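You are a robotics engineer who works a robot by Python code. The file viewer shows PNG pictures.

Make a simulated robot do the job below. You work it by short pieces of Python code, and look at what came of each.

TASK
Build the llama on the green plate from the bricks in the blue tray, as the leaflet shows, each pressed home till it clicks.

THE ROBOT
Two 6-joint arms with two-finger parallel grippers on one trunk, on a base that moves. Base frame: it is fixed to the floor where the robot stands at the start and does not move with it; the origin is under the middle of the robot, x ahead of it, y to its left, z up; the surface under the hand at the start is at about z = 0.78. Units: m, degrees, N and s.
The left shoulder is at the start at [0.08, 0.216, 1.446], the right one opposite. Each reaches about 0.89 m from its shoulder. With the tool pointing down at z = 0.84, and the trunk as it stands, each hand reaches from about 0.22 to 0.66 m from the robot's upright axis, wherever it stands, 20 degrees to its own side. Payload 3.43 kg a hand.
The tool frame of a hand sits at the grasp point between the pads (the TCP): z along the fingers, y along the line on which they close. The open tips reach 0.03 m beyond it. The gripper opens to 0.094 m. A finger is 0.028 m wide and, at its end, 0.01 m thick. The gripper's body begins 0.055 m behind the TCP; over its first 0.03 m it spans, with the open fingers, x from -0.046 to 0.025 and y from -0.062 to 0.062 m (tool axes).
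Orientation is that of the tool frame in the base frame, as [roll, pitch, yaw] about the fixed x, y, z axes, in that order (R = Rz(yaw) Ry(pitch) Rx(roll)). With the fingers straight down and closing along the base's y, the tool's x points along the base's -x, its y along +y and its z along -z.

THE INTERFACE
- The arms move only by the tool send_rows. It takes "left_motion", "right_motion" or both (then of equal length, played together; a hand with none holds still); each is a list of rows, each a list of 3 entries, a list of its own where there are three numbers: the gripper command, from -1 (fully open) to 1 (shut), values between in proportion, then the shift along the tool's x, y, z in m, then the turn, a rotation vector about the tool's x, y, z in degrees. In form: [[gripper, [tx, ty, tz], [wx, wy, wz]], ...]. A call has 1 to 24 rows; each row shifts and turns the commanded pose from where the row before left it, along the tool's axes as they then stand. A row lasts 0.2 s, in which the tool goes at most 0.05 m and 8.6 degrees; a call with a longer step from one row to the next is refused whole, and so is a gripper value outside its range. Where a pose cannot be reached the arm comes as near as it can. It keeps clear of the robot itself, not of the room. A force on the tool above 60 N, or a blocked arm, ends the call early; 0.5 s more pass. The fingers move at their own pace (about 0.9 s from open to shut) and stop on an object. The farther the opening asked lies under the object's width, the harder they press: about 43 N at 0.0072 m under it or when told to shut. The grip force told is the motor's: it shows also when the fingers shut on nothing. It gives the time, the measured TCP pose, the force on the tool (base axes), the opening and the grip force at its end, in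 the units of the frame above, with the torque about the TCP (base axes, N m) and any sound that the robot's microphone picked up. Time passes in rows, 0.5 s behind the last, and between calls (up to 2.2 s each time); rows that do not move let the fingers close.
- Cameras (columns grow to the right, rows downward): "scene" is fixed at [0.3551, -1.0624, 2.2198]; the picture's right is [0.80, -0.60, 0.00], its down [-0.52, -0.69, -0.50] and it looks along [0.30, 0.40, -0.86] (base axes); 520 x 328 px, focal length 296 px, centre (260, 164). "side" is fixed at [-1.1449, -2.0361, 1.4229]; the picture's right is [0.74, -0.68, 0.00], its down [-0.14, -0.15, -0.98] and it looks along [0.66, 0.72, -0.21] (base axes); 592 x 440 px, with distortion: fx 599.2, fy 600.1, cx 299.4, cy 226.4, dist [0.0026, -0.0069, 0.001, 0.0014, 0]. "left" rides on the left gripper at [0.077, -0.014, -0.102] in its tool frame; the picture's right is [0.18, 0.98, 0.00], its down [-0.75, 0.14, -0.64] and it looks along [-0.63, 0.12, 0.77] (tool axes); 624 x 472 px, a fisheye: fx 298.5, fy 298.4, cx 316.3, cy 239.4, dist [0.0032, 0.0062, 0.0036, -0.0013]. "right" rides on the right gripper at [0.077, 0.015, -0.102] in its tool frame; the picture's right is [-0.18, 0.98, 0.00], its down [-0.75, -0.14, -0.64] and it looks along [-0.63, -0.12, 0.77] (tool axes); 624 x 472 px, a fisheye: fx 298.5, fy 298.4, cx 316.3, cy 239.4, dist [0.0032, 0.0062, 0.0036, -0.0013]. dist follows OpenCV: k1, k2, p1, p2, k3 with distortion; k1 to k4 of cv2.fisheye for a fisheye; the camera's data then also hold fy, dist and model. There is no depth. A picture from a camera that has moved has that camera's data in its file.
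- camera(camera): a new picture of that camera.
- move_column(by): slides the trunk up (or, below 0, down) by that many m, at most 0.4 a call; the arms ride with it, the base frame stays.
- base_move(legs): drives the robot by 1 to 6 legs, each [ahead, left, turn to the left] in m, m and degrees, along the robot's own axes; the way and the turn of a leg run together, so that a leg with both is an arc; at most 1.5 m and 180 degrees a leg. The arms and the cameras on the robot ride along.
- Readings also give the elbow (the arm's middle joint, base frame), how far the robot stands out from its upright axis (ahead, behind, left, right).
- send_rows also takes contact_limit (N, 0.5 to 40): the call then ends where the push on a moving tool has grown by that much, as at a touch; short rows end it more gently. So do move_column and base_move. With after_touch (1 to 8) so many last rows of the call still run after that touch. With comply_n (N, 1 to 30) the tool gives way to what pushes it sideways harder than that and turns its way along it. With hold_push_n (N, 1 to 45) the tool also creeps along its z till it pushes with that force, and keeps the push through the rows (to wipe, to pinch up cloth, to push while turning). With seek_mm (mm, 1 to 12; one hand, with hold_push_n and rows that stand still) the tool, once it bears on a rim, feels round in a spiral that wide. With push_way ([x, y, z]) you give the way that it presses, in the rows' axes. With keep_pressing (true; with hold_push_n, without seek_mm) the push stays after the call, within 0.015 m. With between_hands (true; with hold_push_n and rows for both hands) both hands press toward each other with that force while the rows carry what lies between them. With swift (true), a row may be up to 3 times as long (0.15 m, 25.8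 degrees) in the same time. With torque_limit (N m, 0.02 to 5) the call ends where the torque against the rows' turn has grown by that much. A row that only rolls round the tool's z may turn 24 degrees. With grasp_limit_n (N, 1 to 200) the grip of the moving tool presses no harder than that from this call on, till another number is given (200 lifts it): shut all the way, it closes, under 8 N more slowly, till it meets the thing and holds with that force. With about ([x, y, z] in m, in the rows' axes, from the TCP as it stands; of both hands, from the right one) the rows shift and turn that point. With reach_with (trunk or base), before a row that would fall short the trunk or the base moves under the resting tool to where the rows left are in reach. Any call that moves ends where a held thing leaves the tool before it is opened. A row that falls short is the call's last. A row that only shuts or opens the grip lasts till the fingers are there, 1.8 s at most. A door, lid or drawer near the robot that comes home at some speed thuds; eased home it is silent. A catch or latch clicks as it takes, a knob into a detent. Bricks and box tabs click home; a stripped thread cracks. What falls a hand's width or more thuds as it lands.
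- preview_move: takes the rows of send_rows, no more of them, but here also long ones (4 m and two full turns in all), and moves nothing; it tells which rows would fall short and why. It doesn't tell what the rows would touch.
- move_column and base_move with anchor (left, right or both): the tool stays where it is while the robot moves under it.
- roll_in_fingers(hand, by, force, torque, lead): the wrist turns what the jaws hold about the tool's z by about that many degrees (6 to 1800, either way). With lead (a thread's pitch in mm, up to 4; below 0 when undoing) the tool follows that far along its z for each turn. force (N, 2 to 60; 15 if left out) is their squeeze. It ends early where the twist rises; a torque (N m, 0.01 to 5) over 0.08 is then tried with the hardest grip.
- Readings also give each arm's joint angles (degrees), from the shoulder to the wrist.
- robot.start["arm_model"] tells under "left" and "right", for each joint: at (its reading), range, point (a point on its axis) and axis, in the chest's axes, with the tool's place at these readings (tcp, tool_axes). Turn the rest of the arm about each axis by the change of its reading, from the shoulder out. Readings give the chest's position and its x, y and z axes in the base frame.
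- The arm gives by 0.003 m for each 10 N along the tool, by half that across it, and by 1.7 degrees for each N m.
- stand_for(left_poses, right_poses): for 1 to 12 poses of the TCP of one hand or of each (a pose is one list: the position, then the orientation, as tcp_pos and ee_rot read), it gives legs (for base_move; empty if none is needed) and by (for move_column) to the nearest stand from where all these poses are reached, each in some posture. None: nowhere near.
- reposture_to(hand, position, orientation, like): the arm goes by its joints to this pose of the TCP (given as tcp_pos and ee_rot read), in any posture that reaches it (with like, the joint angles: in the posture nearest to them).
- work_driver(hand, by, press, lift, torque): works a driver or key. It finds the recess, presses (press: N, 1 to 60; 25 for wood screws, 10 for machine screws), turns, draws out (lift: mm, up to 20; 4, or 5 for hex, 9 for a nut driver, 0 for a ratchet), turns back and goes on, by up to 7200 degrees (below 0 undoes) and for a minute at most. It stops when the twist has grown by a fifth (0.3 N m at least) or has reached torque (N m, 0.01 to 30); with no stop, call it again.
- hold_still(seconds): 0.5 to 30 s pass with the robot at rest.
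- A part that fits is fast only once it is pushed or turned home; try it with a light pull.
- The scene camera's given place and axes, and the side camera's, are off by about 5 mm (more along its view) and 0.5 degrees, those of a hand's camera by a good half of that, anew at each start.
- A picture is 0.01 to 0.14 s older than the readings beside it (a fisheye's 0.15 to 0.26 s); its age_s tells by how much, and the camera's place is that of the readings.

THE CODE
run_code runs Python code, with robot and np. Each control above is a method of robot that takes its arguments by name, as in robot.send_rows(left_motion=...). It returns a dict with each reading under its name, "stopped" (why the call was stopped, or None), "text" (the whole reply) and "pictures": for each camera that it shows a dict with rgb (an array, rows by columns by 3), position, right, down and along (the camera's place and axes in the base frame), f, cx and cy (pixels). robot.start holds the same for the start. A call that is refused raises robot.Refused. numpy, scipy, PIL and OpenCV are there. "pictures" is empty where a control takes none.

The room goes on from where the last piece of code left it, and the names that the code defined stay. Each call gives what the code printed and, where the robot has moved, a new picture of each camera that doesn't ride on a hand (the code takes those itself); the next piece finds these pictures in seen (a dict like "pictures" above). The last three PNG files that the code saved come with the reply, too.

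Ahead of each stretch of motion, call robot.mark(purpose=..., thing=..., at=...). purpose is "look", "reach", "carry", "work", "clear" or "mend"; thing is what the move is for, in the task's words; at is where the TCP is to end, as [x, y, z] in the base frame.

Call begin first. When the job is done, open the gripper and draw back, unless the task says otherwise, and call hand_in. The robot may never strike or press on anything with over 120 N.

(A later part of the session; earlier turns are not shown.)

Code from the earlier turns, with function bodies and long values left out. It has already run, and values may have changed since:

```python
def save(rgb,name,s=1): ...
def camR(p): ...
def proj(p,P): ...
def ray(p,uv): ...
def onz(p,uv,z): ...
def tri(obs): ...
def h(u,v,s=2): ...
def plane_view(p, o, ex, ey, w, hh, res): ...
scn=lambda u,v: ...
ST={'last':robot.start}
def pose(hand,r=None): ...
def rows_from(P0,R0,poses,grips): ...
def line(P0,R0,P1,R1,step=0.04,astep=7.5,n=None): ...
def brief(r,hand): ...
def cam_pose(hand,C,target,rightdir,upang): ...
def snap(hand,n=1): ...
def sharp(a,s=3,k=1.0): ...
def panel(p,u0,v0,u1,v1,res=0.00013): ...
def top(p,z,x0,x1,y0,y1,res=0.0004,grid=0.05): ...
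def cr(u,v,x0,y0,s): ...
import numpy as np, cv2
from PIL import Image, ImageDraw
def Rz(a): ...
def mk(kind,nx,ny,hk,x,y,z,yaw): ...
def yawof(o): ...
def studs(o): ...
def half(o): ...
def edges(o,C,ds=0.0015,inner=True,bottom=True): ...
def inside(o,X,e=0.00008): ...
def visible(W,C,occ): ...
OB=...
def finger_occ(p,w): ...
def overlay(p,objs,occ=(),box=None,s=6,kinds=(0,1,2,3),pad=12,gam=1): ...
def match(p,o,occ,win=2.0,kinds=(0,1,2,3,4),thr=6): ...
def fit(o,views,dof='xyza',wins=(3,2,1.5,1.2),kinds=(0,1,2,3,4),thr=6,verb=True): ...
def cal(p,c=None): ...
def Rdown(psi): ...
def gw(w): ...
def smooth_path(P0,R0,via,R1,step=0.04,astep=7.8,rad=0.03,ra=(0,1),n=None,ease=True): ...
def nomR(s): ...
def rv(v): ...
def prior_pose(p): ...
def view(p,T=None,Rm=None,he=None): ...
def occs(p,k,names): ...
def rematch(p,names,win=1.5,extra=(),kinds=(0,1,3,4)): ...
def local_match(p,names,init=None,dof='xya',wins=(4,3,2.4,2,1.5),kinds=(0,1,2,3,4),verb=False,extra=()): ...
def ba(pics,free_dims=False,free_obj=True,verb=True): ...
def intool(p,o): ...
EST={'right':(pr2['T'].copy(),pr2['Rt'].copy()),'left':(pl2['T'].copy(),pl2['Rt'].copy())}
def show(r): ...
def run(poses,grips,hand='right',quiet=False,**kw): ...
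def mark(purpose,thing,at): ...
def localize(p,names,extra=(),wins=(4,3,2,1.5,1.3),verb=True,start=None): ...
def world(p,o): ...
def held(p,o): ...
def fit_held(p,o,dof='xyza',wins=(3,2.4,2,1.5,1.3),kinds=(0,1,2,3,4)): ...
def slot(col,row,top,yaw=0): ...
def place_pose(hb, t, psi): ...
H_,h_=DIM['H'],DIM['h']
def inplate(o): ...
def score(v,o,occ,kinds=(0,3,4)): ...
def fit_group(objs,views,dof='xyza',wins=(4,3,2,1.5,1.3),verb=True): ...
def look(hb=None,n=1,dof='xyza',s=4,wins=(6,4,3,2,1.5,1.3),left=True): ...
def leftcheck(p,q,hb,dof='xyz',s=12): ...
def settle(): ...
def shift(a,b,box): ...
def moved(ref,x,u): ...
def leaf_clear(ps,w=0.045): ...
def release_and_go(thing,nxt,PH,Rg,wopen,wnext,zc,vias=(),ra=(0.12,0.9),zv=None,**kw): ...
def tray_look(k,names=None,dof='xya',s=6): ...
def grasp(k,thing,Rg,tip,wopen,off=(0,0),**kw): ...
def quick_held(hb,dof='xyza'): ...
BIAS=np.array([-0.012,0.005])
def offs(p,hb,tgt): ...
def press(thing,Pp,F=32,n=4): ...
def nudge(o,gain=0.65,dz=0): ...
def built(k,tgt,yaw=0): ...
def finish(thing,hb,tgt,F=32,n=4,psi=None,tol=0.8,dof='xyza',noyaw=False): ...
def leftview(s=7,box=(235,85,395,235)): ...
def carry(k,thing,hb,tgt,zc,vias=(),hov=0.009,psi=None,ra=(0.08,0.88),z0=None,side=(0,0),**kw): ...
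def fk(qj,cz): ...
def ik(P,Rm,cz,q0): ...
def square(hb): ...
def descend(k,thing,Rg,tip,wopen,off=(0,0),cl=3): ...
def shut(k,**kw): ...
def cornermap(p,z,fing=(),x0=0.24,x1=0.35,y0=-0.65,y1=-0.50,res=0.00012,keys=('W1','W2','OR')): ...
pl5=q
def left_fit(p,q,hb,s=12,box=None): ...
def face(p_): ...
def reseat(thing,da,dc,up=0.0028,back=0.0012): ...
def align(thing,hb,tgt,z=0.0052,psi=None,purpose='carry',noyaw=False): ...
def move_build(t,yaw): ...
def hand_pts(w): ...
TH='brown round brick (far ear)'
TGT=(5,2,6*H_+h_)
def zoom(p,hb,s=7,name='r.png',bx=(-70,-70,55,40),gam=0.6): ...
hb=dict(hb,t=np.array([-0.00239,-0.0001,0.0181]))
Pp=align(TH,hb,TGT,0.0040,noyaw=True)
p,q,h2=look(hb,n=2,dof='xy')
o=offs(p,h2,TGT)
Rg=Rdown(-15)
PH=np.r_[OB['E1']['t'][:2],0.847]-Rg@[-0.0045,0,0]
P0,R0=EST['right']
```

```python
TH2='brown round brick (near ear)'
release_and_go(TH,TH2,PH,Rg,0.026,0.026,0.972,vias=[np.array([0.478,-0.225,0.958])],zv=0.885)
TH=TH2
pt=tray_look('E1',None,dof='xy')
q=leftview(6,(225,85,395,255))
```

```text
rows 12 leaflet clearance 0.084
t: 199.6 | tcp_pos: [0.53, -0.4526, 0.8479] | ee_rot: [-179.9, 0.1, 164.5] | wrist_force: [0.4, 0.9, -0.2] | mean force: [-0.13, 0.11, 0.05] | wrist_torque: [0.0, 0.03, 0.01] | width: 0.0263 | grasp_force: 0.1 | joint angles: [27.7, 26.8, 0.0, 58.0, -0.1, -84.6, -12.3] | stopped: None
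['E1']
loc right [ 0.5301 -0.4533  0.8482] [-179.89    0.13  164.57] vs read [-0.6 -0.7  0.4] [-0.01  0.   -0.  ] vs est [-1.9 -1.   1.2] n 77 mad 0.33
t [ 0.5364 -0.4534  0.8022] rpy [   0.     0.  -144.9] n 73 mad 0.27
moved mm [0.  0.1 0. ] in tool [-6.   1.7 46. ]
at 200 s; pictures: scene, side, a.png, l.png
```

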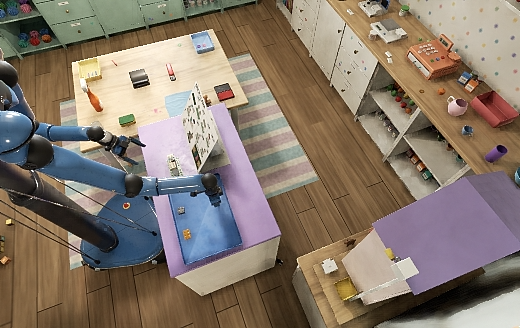

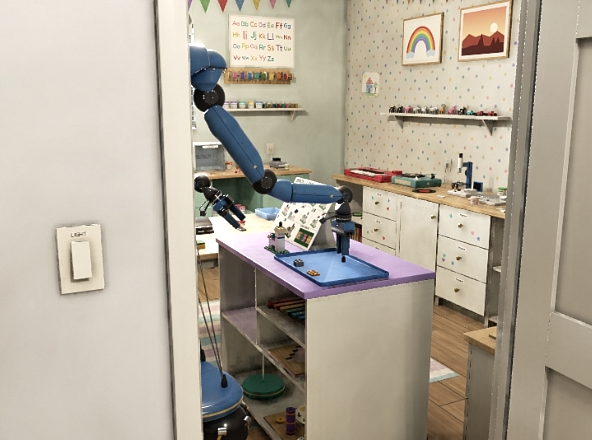

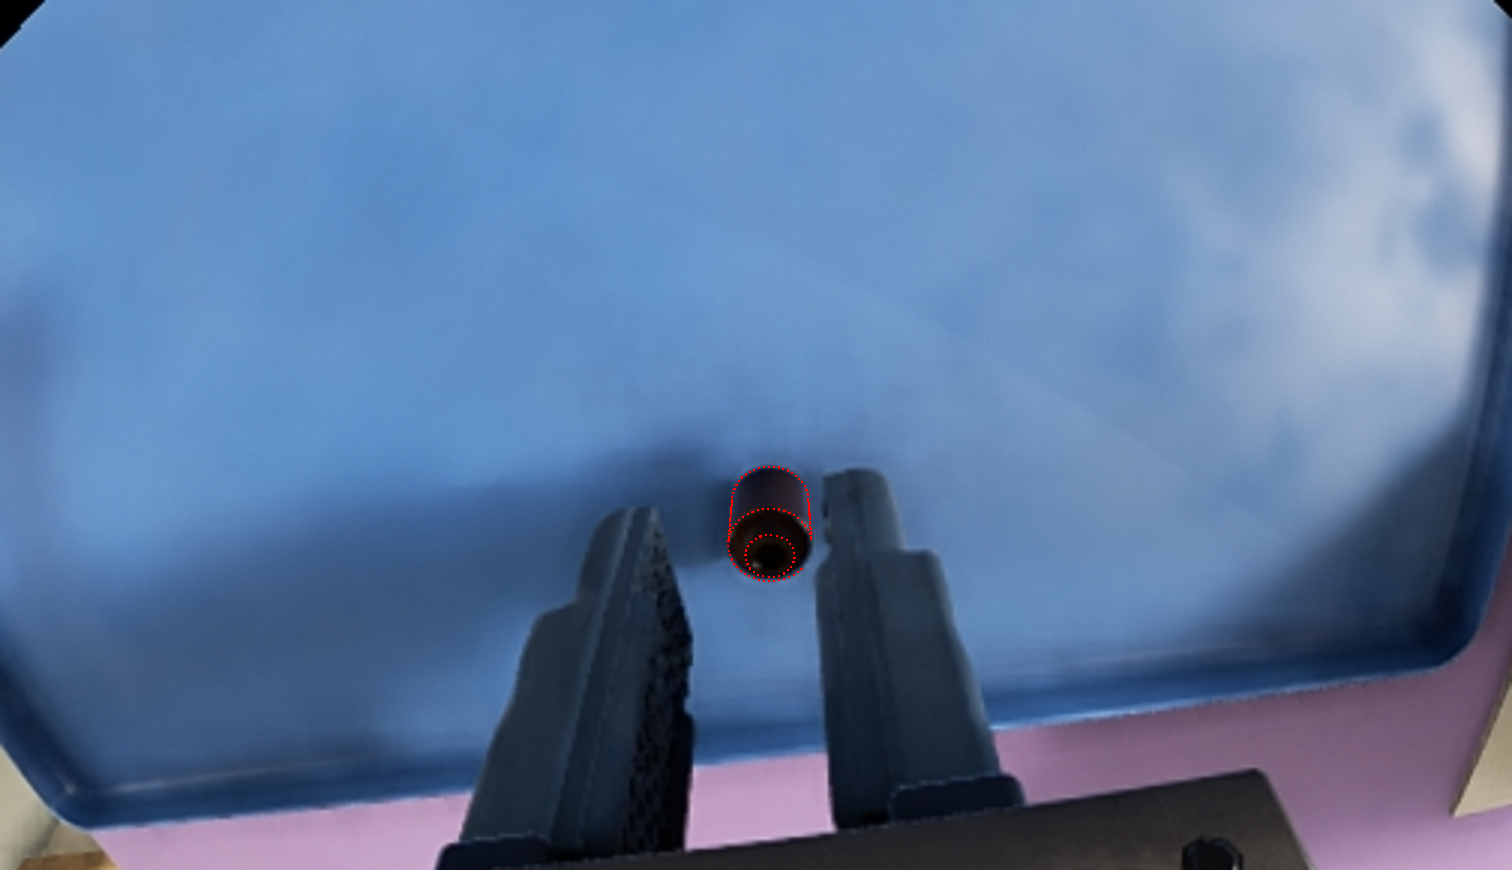

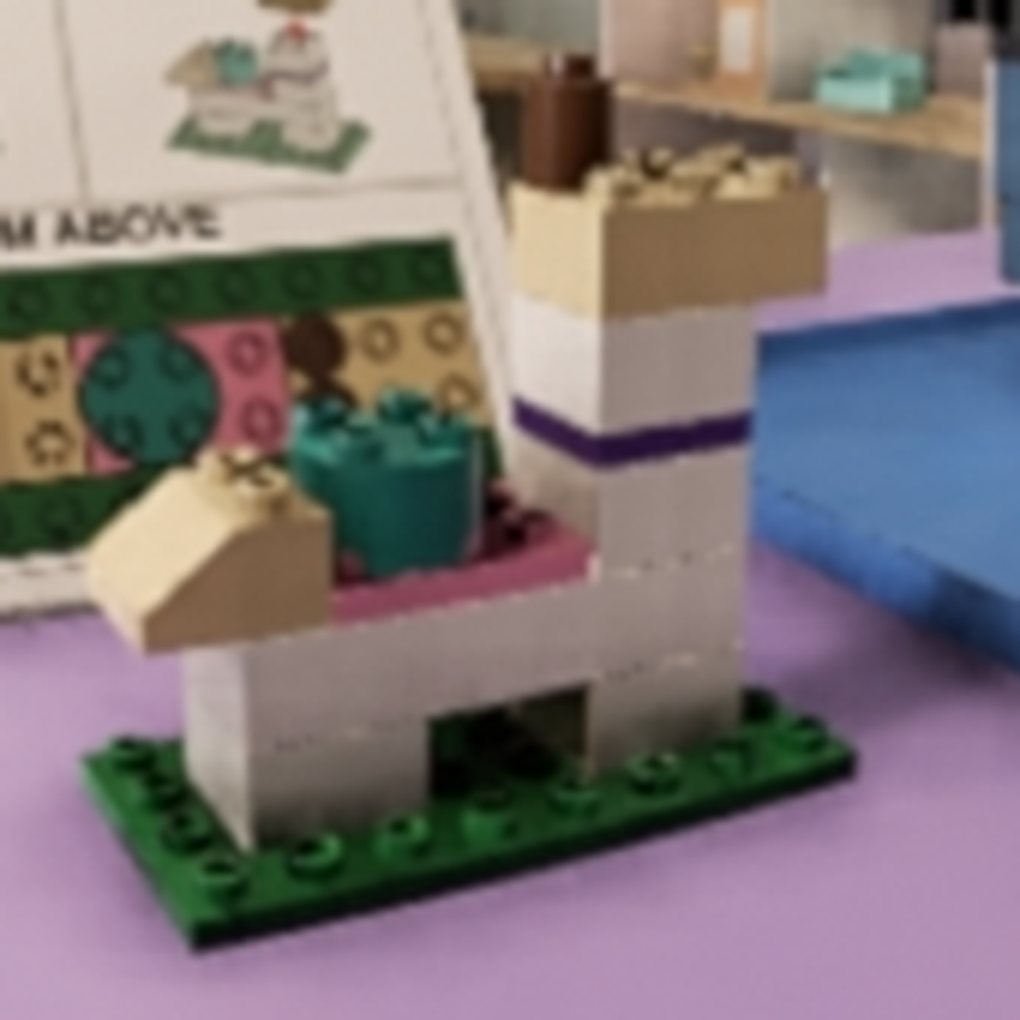

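```python
Rg=EST['right'][1]
r=descend('E1',TH,Rg,0.0072,0.026,off=(-0.005,0))
assert r['stopped'] is None
hb=square(shut('E1')); hb=dict(hb,R=np.diag([-1.,1,-1])); print(hb['t']*1e3)
p=snap('right',2); p['w']=ST['last']['right_width']; view(p)
h1=fit_held(p,hb,'xy',wins=(4,3,2,1.5,1.3))
v=view(p); u=proj(v,world(p,h1)['t']).astype(int); box=(u[0]-45,u[1]-45,u[0]+45,u[1]+35)
a=overlay(v,[world(p,h1)],finger_occ(v,p['w']),box=box,s=8,gam=0.55); x0,y0,x1,y1=box
b=np.array(Image.fromarray((255*(p['rgb'][y0:y1,x0:x1]/255.)**0.55).astype(np.uint8)).resize(a.shape[1::-1],Image.BICUBIC))
save(np.hstack([a,b]),'a.png')
```

```text
t: 201.3 | tcp_pos: [0.5332, -0.4516, 0.8184] | ee_rot: [-179.9, 0.1, 164.5] | wrist_force: [0.9, 0.6, -0.6] | wrist_torque: [-0.04, 0.03, -0.01] | width: 0.0263 | grasp_force: 0.0 | joint angles: [27.4, 28.7, 0.0, 49.5, -0.1, -78.1, -12.1] | stopped: None
t: 202.0 | tcp_pos: [0.5333, -0.4516, 0.8181] | ee_rot: [-179.9, 0.1, 164.5] | wrist_force: [0.1, 0.4, -0.1] | mean force: [0.13, -0.11, -0.11] | wrist_torque: [0.01, -0.04, 0.02] | width: 0.0149 | grasp_force: 42.9 | joint angles: [27.4, 28.8, 0.0, 49.3, -0.1, -78.0, -12.1] | stopped: None
[-4.9593  0.0348 18.0791]
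held mm [-5.37 -0.55 18.08] rot [0. 0. 0.]
at 202 s; pictures: scene, side, a.png
```

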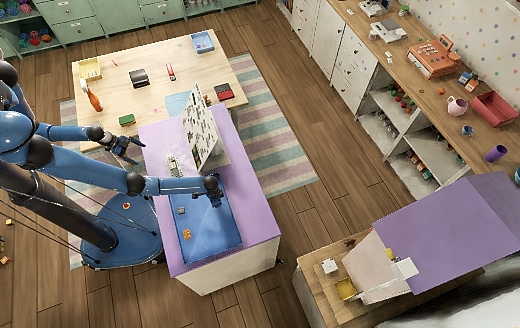

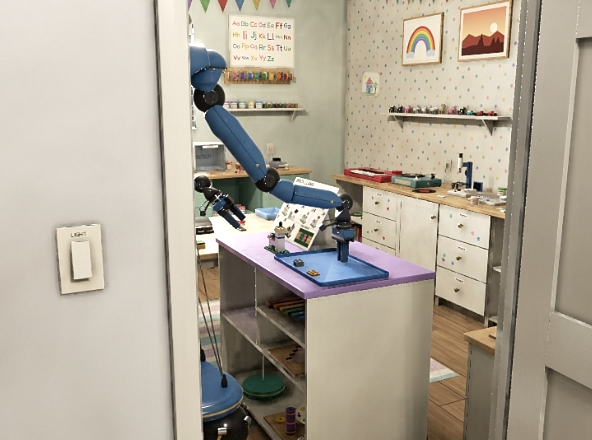

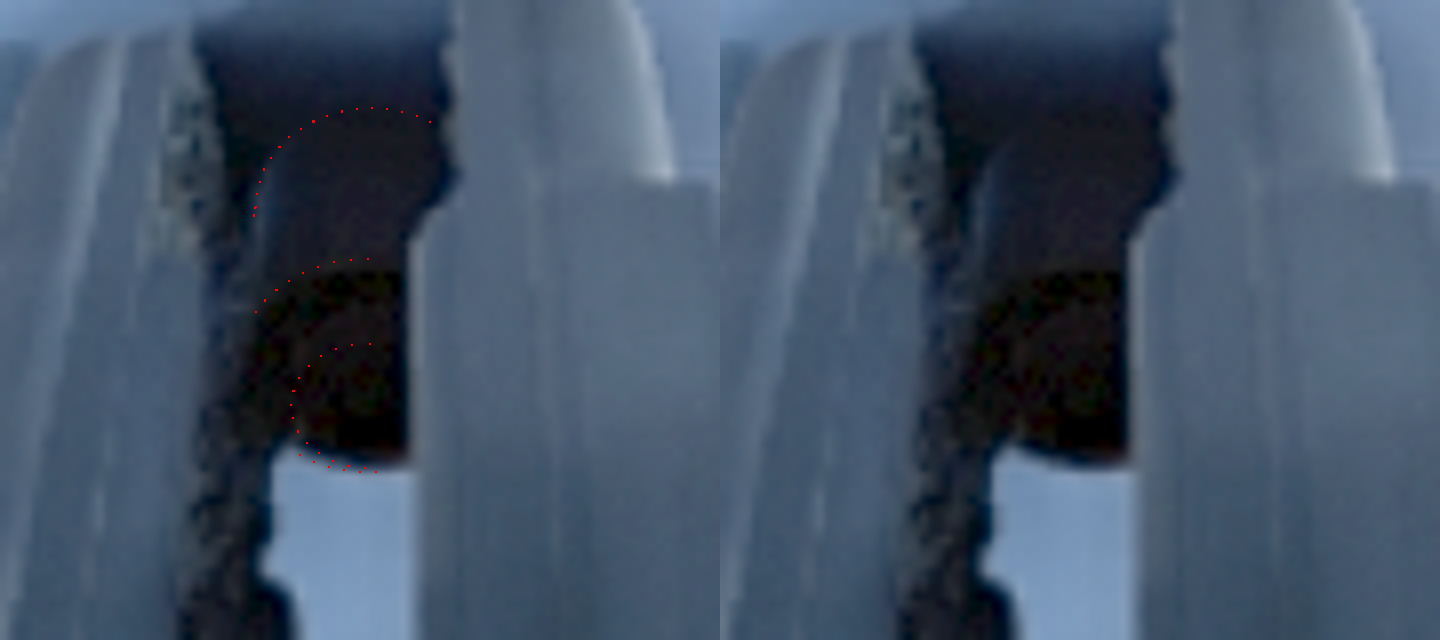

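```python
print(prior_pose(p)[0], prior_pose(pt)[0], pt['T'])
print({k:v for k,v in ST['last'].items() if k not in('text','pictures')})
```

```text
[ 0.5332 -0.4518  0.8184] [ 0.5307 -0.4526  0.8478] [ 0.5301 -0.4533  0.8482]
{'stopped': None, 't': 202.0, 'left_tcp_pos': [0.3388, -0.0106, 0.9228], 'left_ee_rot': [169.7, 43.2, 123.0], 'left_wrist_force': [-0.7, -0.5, 0.2], 'left_mean force': [-0.14, 0.13, -0.07], 'left_wrist_torque': [-0.01, -0.01, 0.0], 'left_width': 0.0941, 'left_grasp_force': 0.1, 'left_joint angles': [-40.8, -24.9, 0.0, 119.6, 1.1, -50.6, -12.3], 'left_elbow': [-0.0094, 0.2929, 1.0825], 'right_tcp_pos': [0.5333, -0.4516, 0.8181], 'right_ee_rot': [-179.9, 0.1, 164.5], 'right_wrist_force': [0.1, 0.4, -0.1], 'right_mean force': [0.13, -0.11, -0.11], 'right_wrist_torque': [0.01, -0.04, 0.02], 'right_width': 0.0149, 'right_grasp_force': 42.9, 'right_joint angles': [27.4, 28.8, 0.0, 49.3, -0.1, -78.0, -12.1], 'right_elbow': [0.2646, -0.3105, 1.1248], "right joints allow a turn about the tool's z of": [180.0, -160.0], 'trunk travel left (down, up)': [-0.756, 0.084], 'robot x, y, heading': [-0.0009, 0.0008, 0.1], 'stands out': [0.584, 0.332, 0.366, 0.504], 'chest position': [-0.0, -0.0004, 1.4246], 'chest axes': [[1.0, 0.0, -0.0001], [0.0, 1.0, 0.0], [0.0001, 0.0, 1.0]]}
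at 202 s; pictures: none, as the robot has not moved
```

```python
for n_,qj in [('E1 hover',[27.7,26.8,0,58.0,-0.1,-84.6,-12.3]),('E1 down',[27.4, 28.7, 0.0, 49.5, -0.1, -78.1, -12.1]),('E1 grasp',[27.4,28.8,0,49.3,-0.1,-78.0,-12.1]),('E2 down',[12.6, 37.6, 0.0, 34.2, 0.0, -71.9, 3.1]),('E2 grasp',[12.6,37.3,0,34.5,-0.1,-71.7,2.9]),('E2 seat',[-9.8,6.5,0,101.1,-0.1,-107.8,24.7])]:
    print(n_,fk(qj,1.425)[0])
q=snap('left',3); q['w']=0.094; q['T'],q['Rt']=pl5['T'],pl5['Rt']; vq=view(q); u=proj(vq,OB['E1']['t']).astype(int); print(u)
box=(u[0]-25,u[1]-25,u[0]+25,u[1]+25); x0,y0,x1,y1=box
a=overlay(vq,[OB['E1']],[],box=box,s=16,gam=0.7)[::-1,::-1]
b=np.array(Image.fromarray((255*(q['rgb'][y0:y1,x0:x1][::-1,::-1]/255.)**0.7).astype(np.uint8)).resize(a.shape[1::-1],Image.BICUBIC))
save(np.hstack([a,b]),'b.png')
print(proj(vq,OB['E1']['t'])-proj(vq,OB['E1']['t']-[0,0,0.01]))
for z in (0.014,0.015,0.016,0.017,0.018):
    h_0=dict(hb,t=np.array([-0.00537+(0.01808-z)*0.66,-0.0003,z])); fit_held(p,h_0,'xy',wins=(2,1.5,1.3))
```

```text
E1 hover [ 0.5313 -0.4529  0.8479]
E1 down [ 0.5327 -0.4506  0.819 ]
E1 grasp [ 0.533  -0.4508  0.8189]
E2 down [ 0.6071 -0.3334  0.8214]
E2 grasp [ 0.6064 -0.3335  0.8201]
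E2 seat [ 0.4652 -0.1493  0.9251]
[218 201]
[-0.2863  4.8258]
held mm [-2.54  0.38 14.  ] rot [0. 0. 0.]
held mm [-3.19  0.14 15.  ] rot [0. 0. 0.]
held mm [-3.91 -0.12 16.  ] rot [0. 0. 0.]
held mm [-4.62 -0.36 17.  ] rot [0. 0. 0.]
held mm [-5.31 -0.53 18.  ] rot [0. 0. 0.]
at 202 s; pictures: b.png
```

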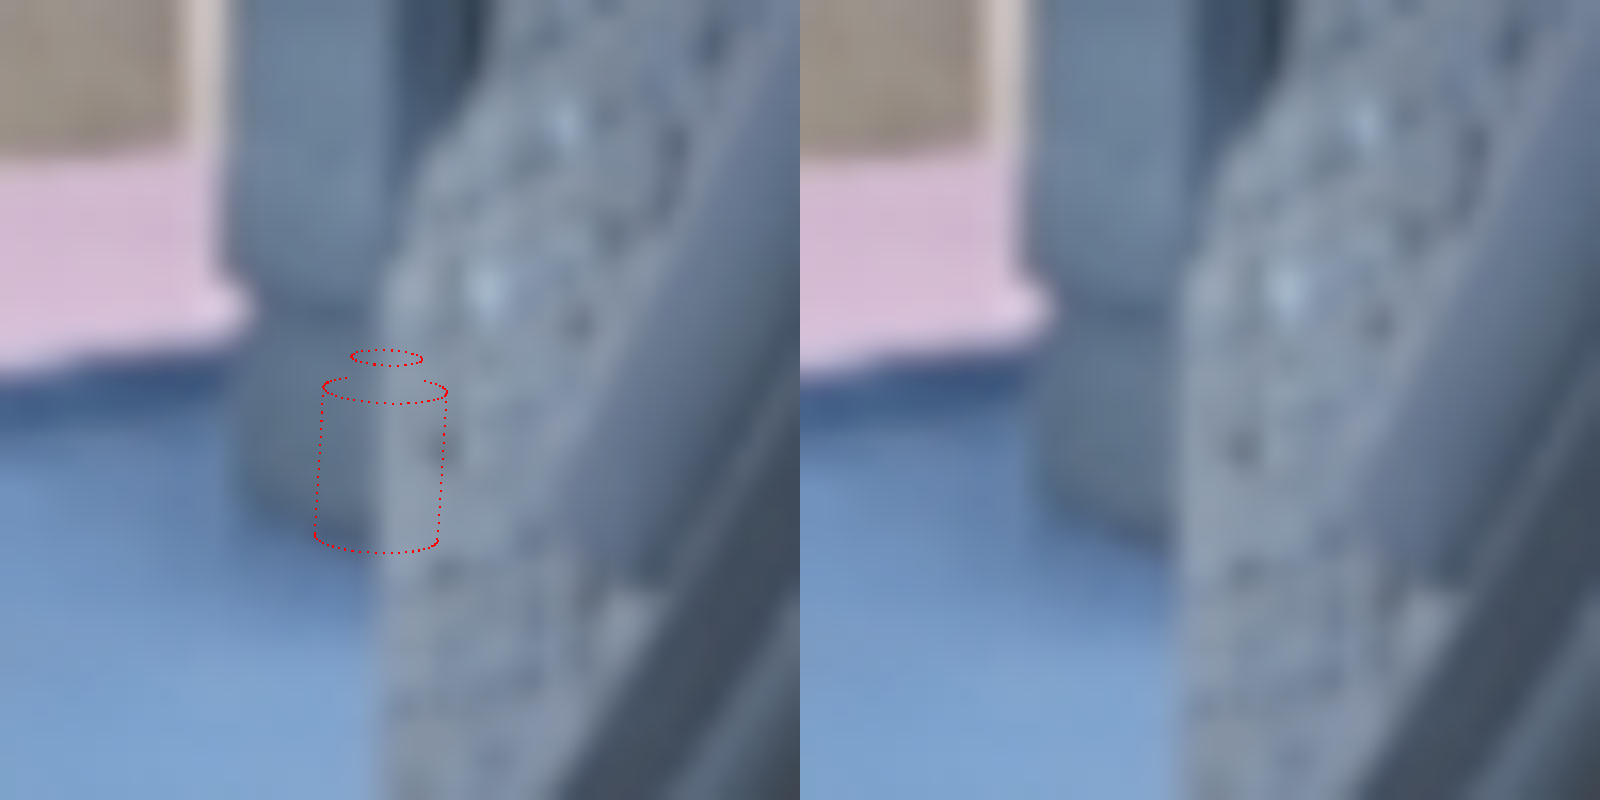

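```python
EST['right']=(np.array([0.5329,-0.4515,0.8187]),EST['right'][1])
hb=dict(hb,t=np.array([-0.00385,-0.0001,0.0159]),R=np.diag([-1.,1,-1]))
TGT=(5,1,6*H_+h_)
carry('E1',TH,hb,TGT,0.957,vias=[np.array([0.452,-0.245,0.95])],hov=0.011,psi=-15.5,z0=0.858,side=(0,-0.0035))
p,q,h2=look(hb,n=2,dof='xy'); print(offs(p,h2,TGT), OB['G']['t'], yawof(OB['G']))
zoom(p,h2); left_fit(p,q,h2,12)
```

```text
rows 12 leaflet clearance 0.093
t: 205.4 | tcp_pos: [0.4443, -0.145, 0.9347] | ee_rot: [179.9, 0.3, 165.6] | wrist_force: [-0.4, 0.1, -0.2] | mean force: [-0.37, -0.49, -0.59] | wrist_torque: [-0.01, -0.03, 0.03] | width: 0.0148 | grasp_force: 43.5 | joint angles: [-11.0, 3.5, 0.0, 106.6, 0.1, -109.9, 25.4] | stopped: None
held mm [-4.13 -0.19 15.9 ] rot [0. 0. 0.]
group [ 0.4652 -0.1245  0.7868] [   0.      0.   -104.82] n 1331 mad 0.3
vs est [ 0.3 -0.4 -1.2]
in plate: col 5.059 row 0.800 bottom 112.25 mm [ 0.07 -0.12 90.39]
[ 0.7165 -4.3521  9.8525  0.39  ] [ 0.4652 -0.1245  0.7852] -104.82038778317525
at 205 s; pictures: scene, side, a.png, r.png, b.png
```

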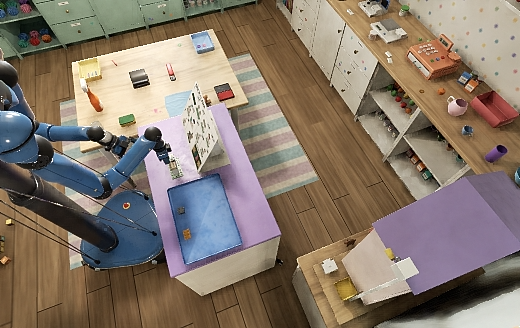

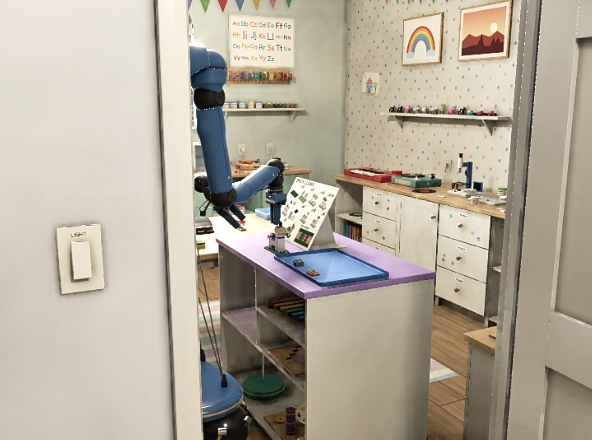

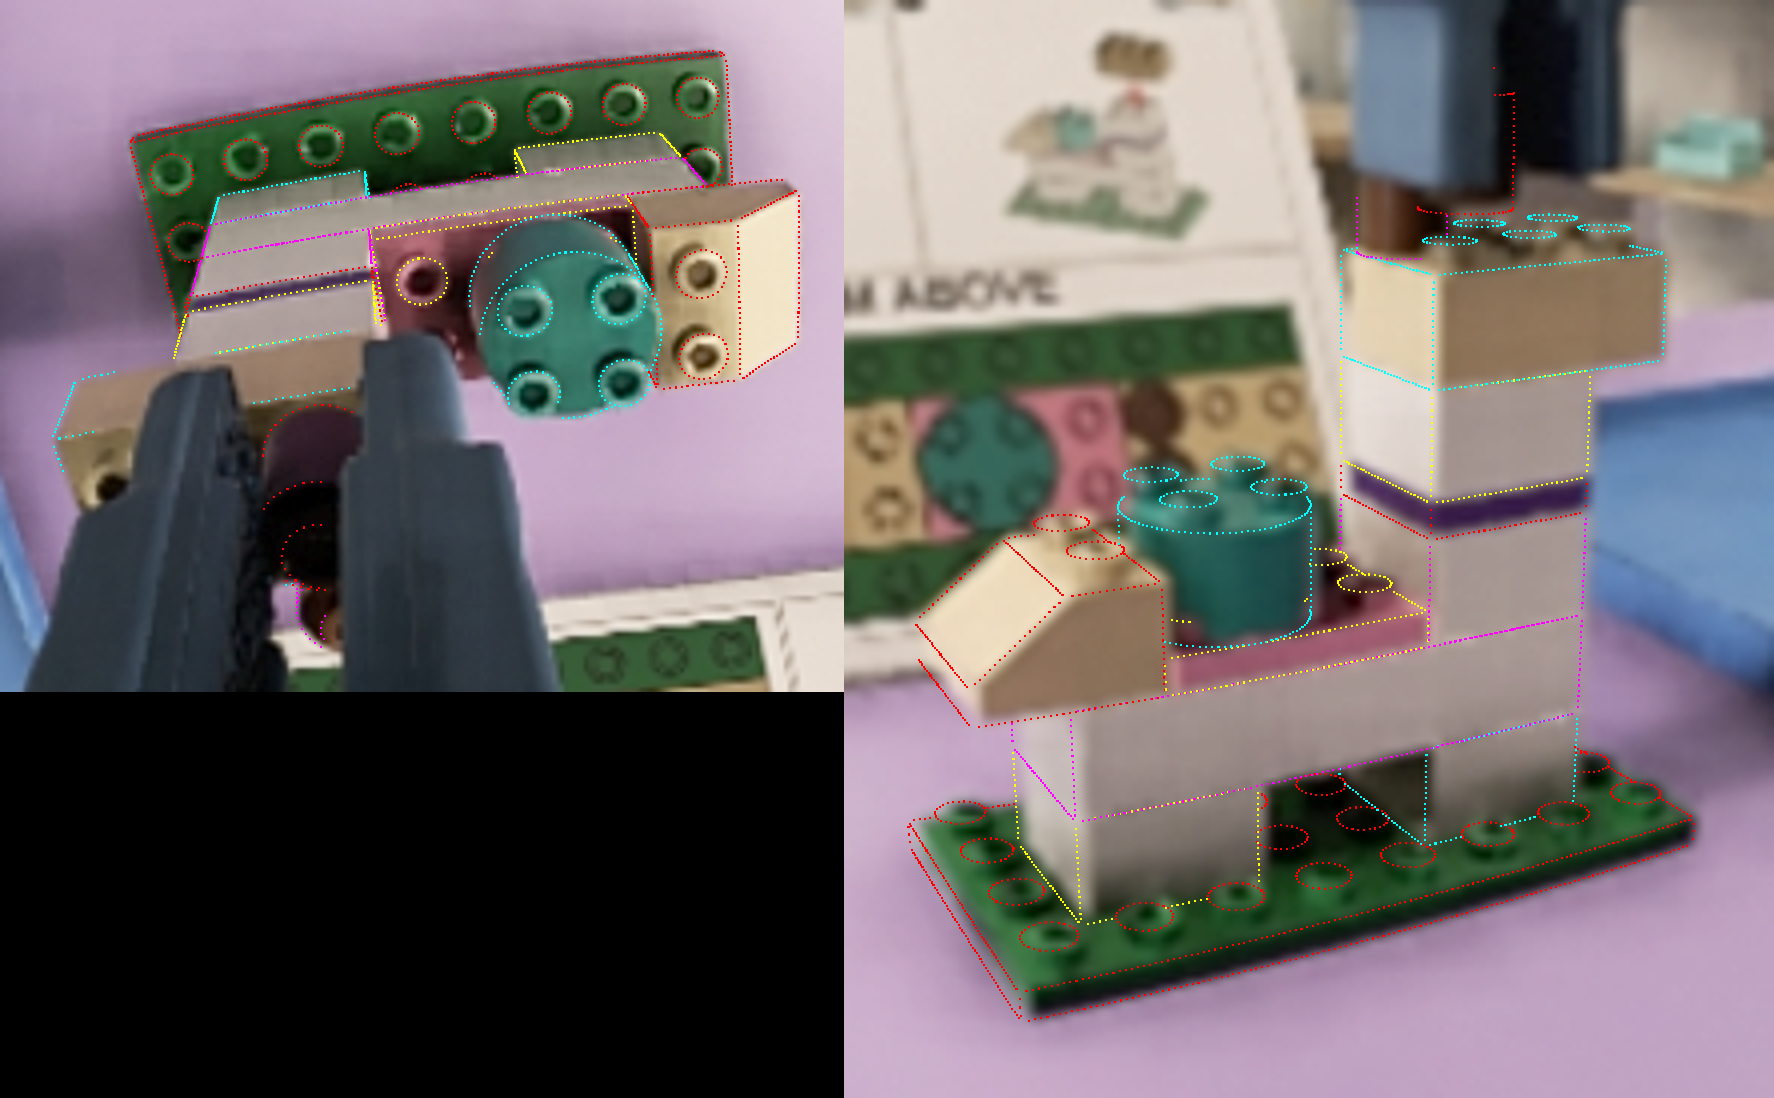

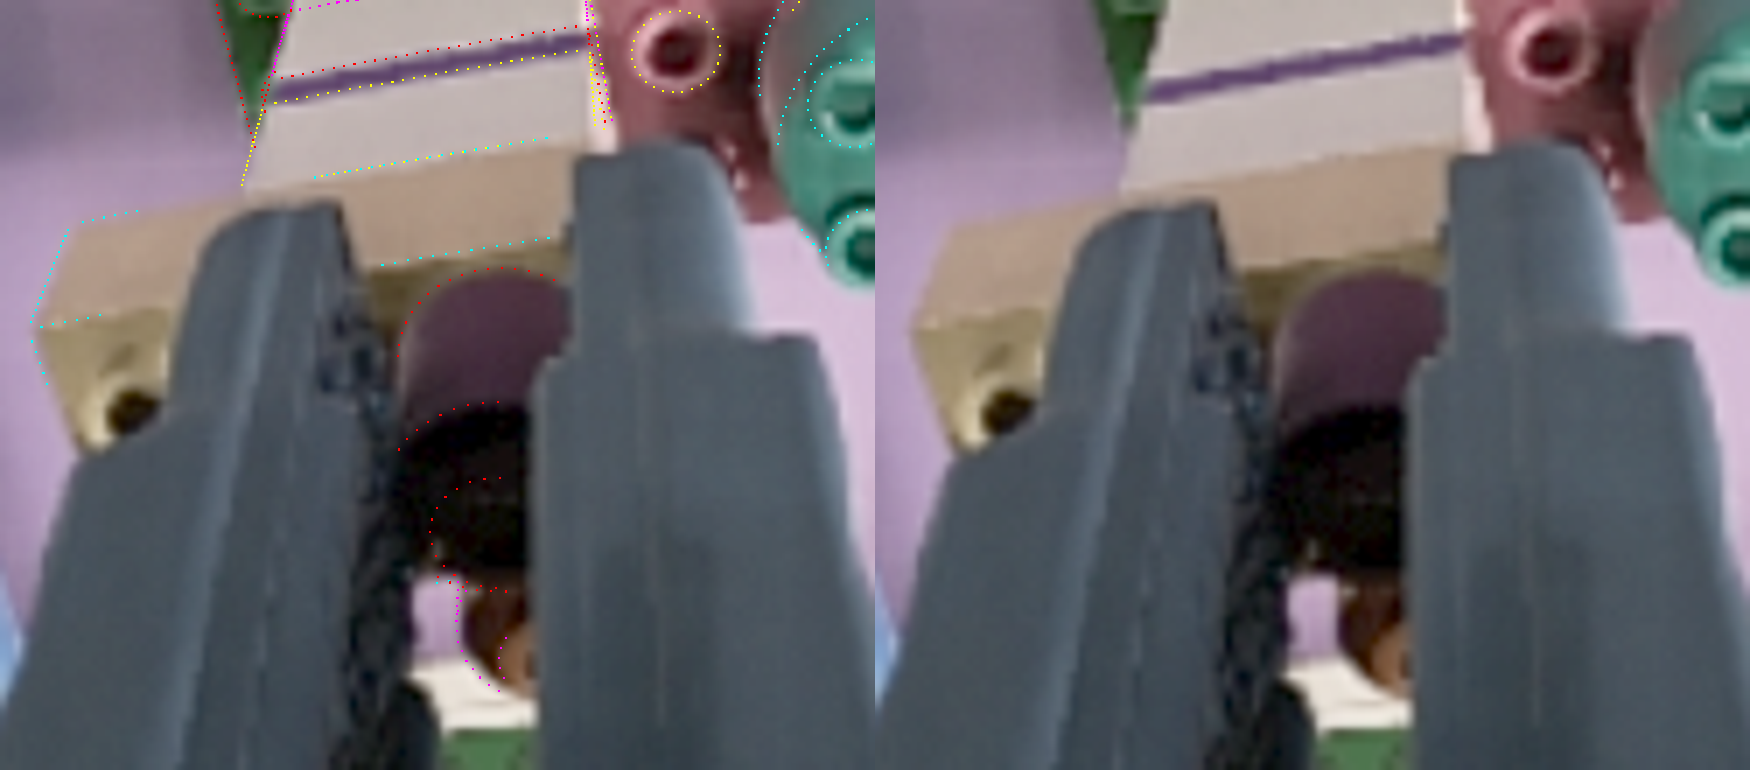

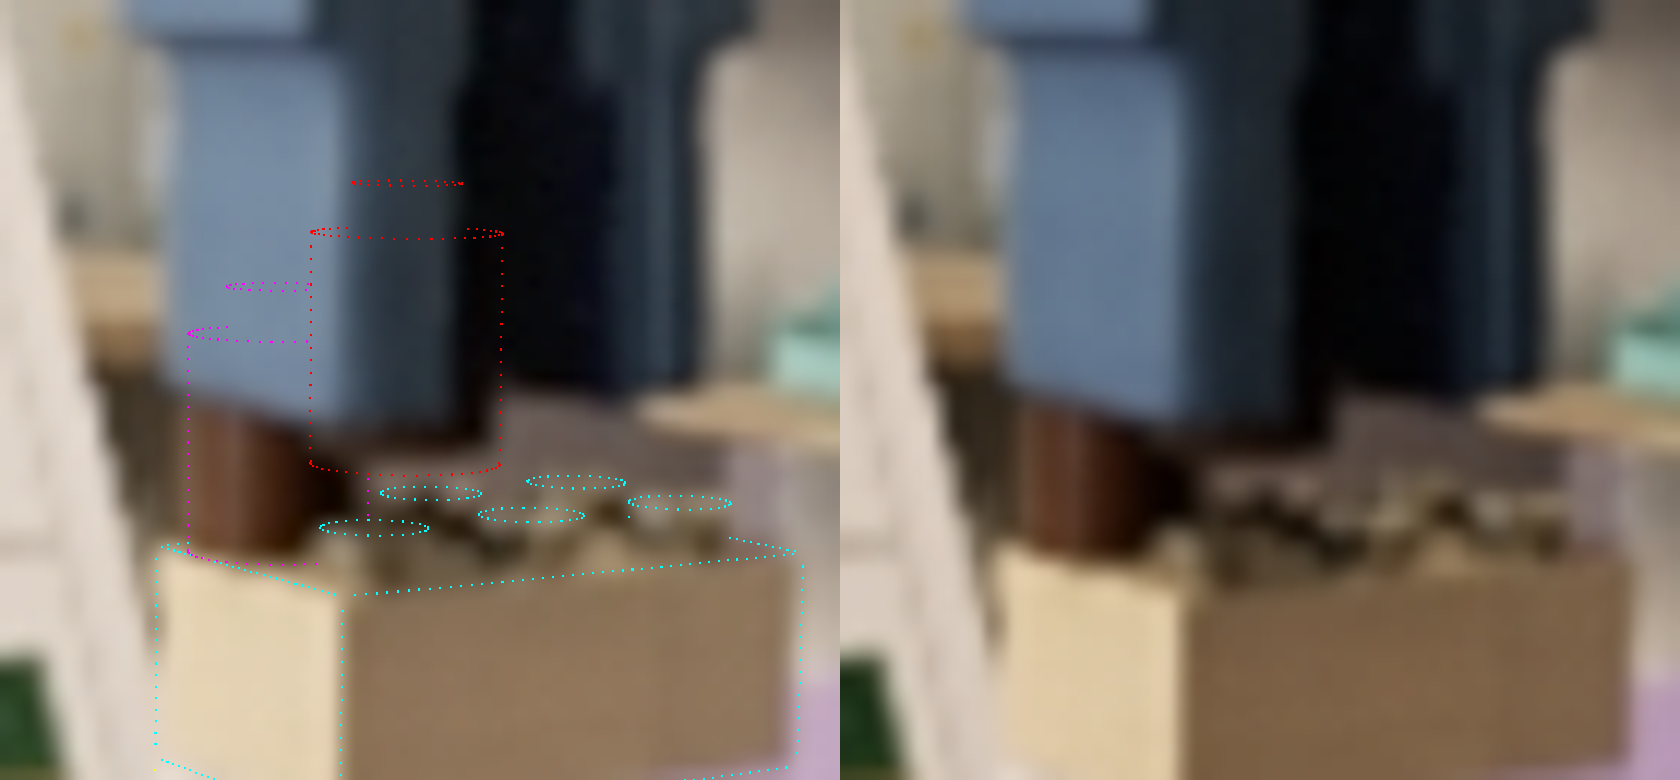

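```python
hb=dict(hb,t=np.array([-0.00413,-0.0001,0.0159]))
BIAS[1]=0.066
Pp=align(TH,hb,TGT,0.0038,noyaw=True)
p,q,h2=look(hb,n=3,dof='xy',wins=(3,2,1.5,1.3)); o=offs(p,hb,TGT); print(o, offs(p,h2,TGT), pose('right')[0])
zoom(p,h2); left_fit(p,q,h2,12)
```

```text
F [-0.33, 0.56, -0.09]
held mm [-4.1  -0.14 15.9 ] rot [0. 0. 0.]
group [ 0.4657 -0.1243  0.7862] [   0.      0.   -104.74] n 1368 mad 0.3
vs est [-0.2 -0.2  0.3]
in plate: col 5.048 row 1.028 bottom 106.51 mm [ 0.1  -0.18 90.34]
[ 0.4956 -0.5814  4.1101  0.34  ] [ 0.5396 -0.6117  4.1101  0.34  ] [ 0.4483 -0.1453  0.9294]
at 206 s; pictures: scene, side, a.png, r.png, b.png
```

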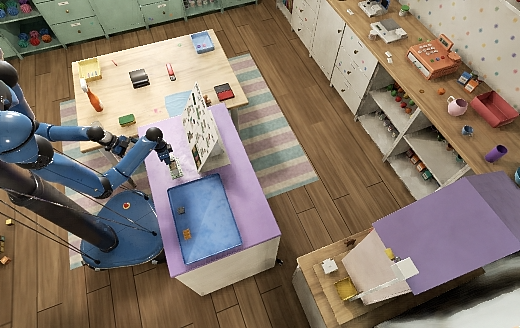

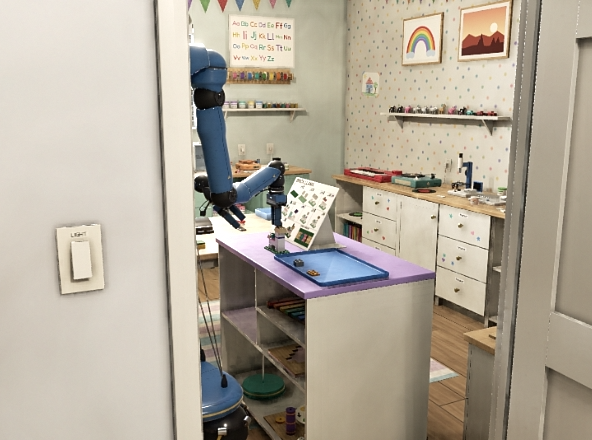

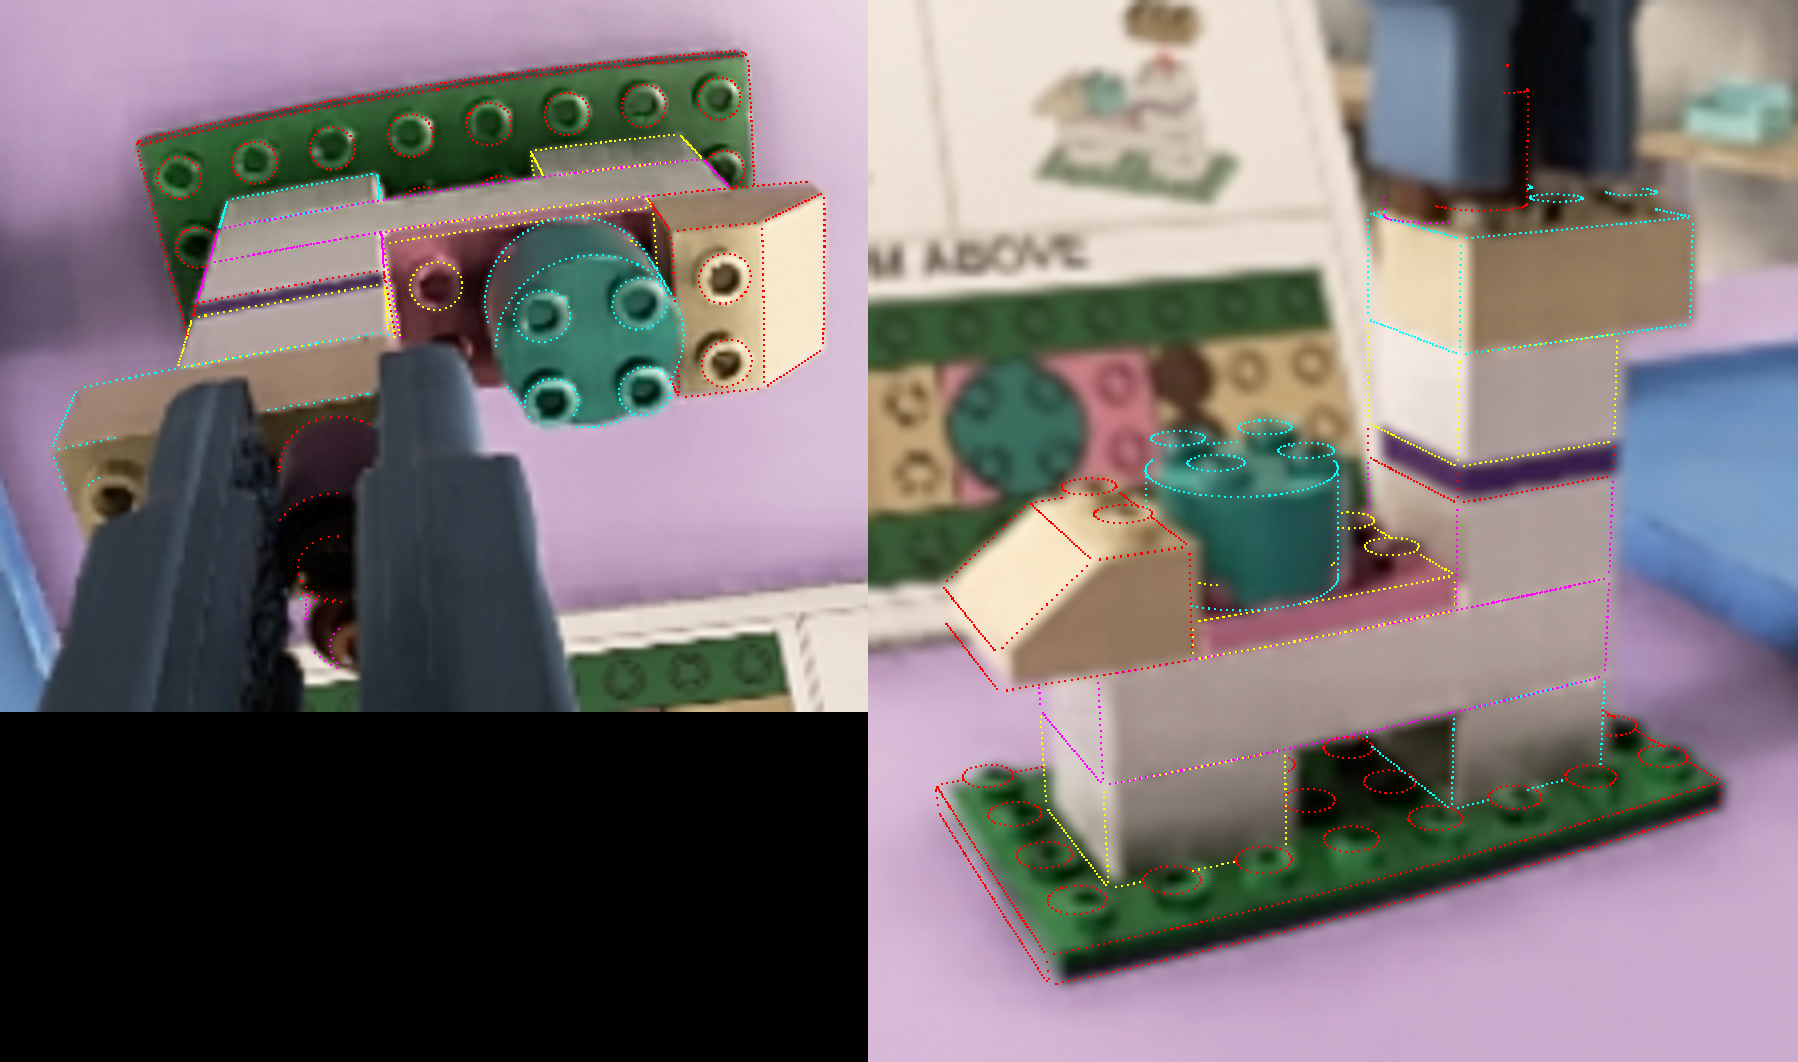

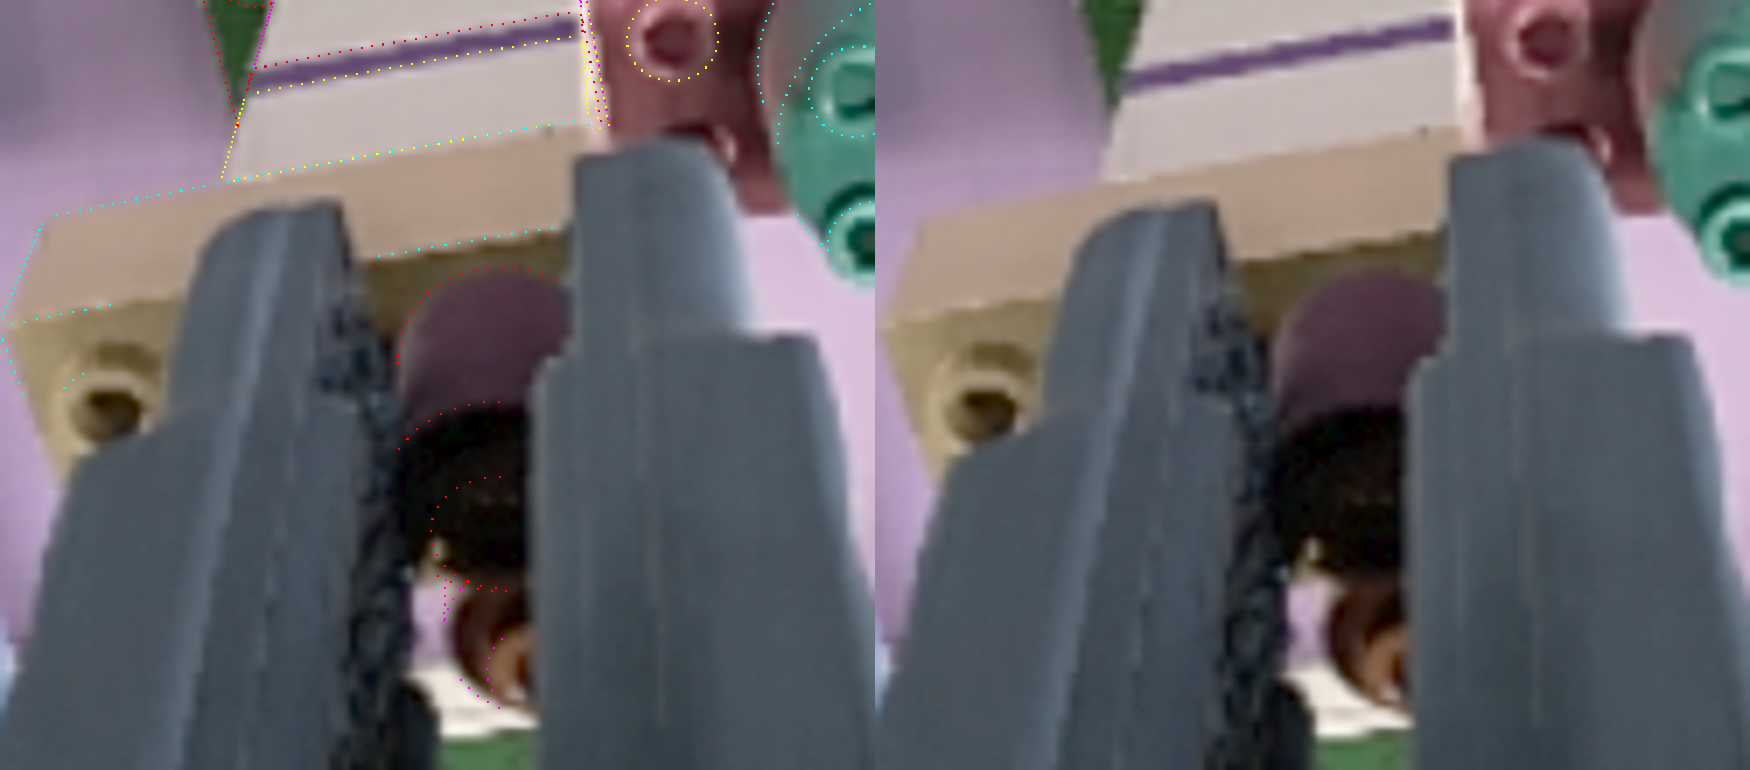

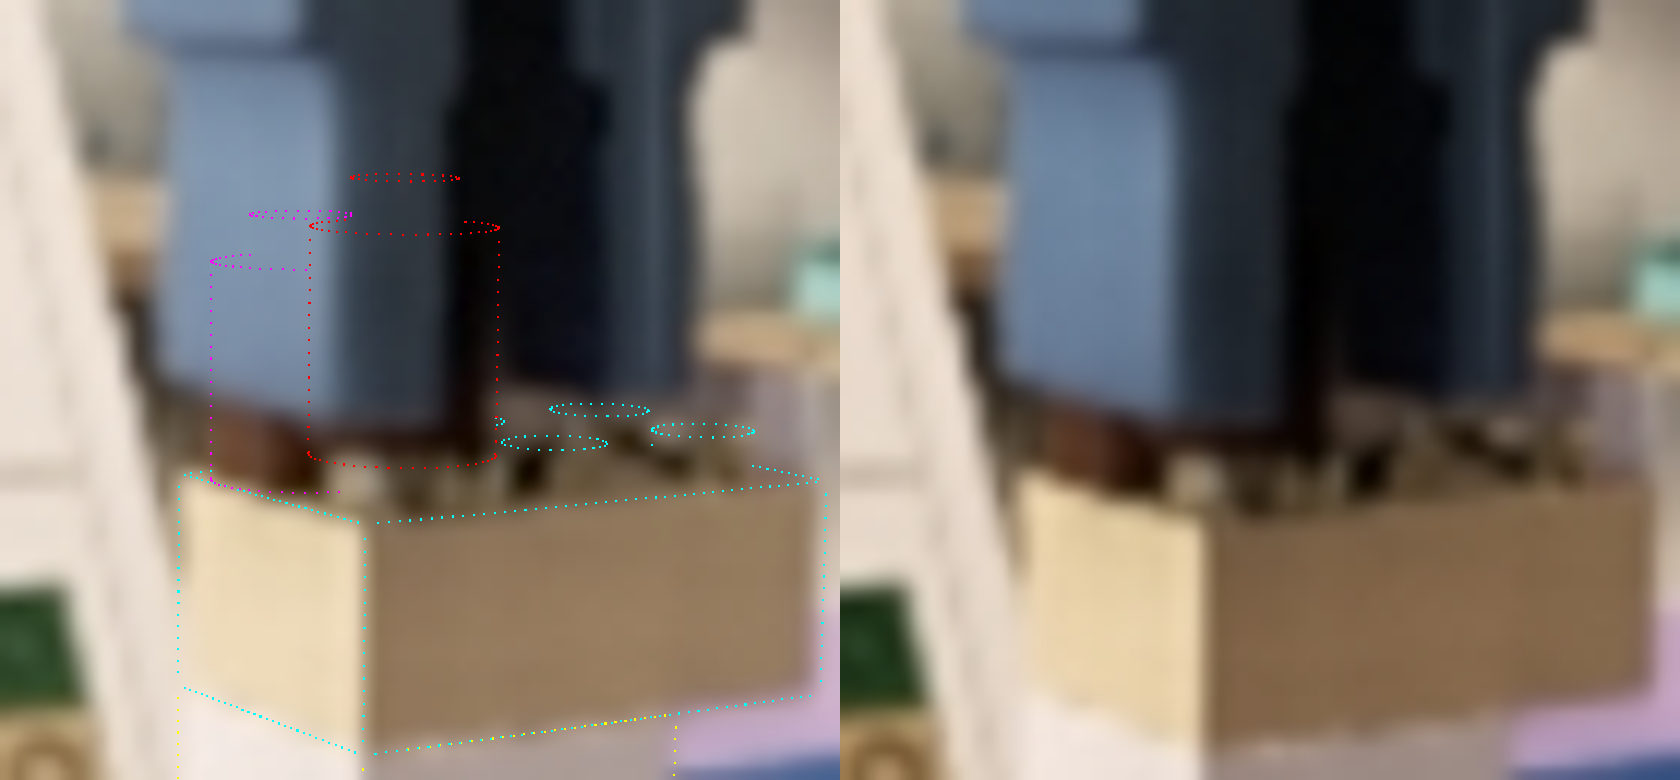

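```python
mark('work',TH,Pp); nudge(np.array([0.5,-0.55]),gain=0.85,dz=-0.5)
print('click',press(TH,Pp,20,4))
p,q,h2=look(hb,n=2,dof='xy'); o=offs(p,h2,TGT); print(o, pose('right')[0])
zoom(p,h2); left_fit(p,q,h2,12)
```

```text
t: 207.8 | tcp_pos: [0.4489, -0.1456, 0.9243] | ee_rot: [179.8, 0.4, 165.7] | wrist_force: [-3.0, -2.2, 19.7] | mean force: [-1.58, -0.88, 10.81] | wrist_torque: [-0.01, 0.08, -0.01] | width: 0.0148 | grasp_force: 42.2 | joint angles: [-10.9, 3.9, 0.0, 103.8, 0.0, -107.3, 25.3] | heard: click | stopped: None
t: 209.0 | tcp_pos: [0.4486, -0.1456, 0.9245] | ee_rot: [179.8, 0.2, 165.6] | wrist_force: [0.1, 0.0, 0.4] | mean force: [-0.85, -0.61, 4.99] | wrist_torque: [0.02, -0.01, 0.01] | width: 0.0148 | grasp_force: 43.1 | joint angles: [-10.9, 3.7, 0.0, 104.3, 0.1, -107.7, 25.3] | stopped: None
click True
held mm [-3.99 -0.23 15.9 ] rot [0. 0. 0.]
group [ 0.4652 -0.1252  0.7883] [   0.      0.   -104.81] n 1303 mad 0.3
vs est [-0.2  0.  -3.3]
in plate: col 5.003 row 1.065 bottom 100.92 mm [ 0.17 -0.21 90.42]
[-0.1693 -0.0162 -1.4755  0.42  ] [ 0.4486 -0.1456  0.9245]
at 209 s; pictures: scene, side, a.png, r.png, b.png
```

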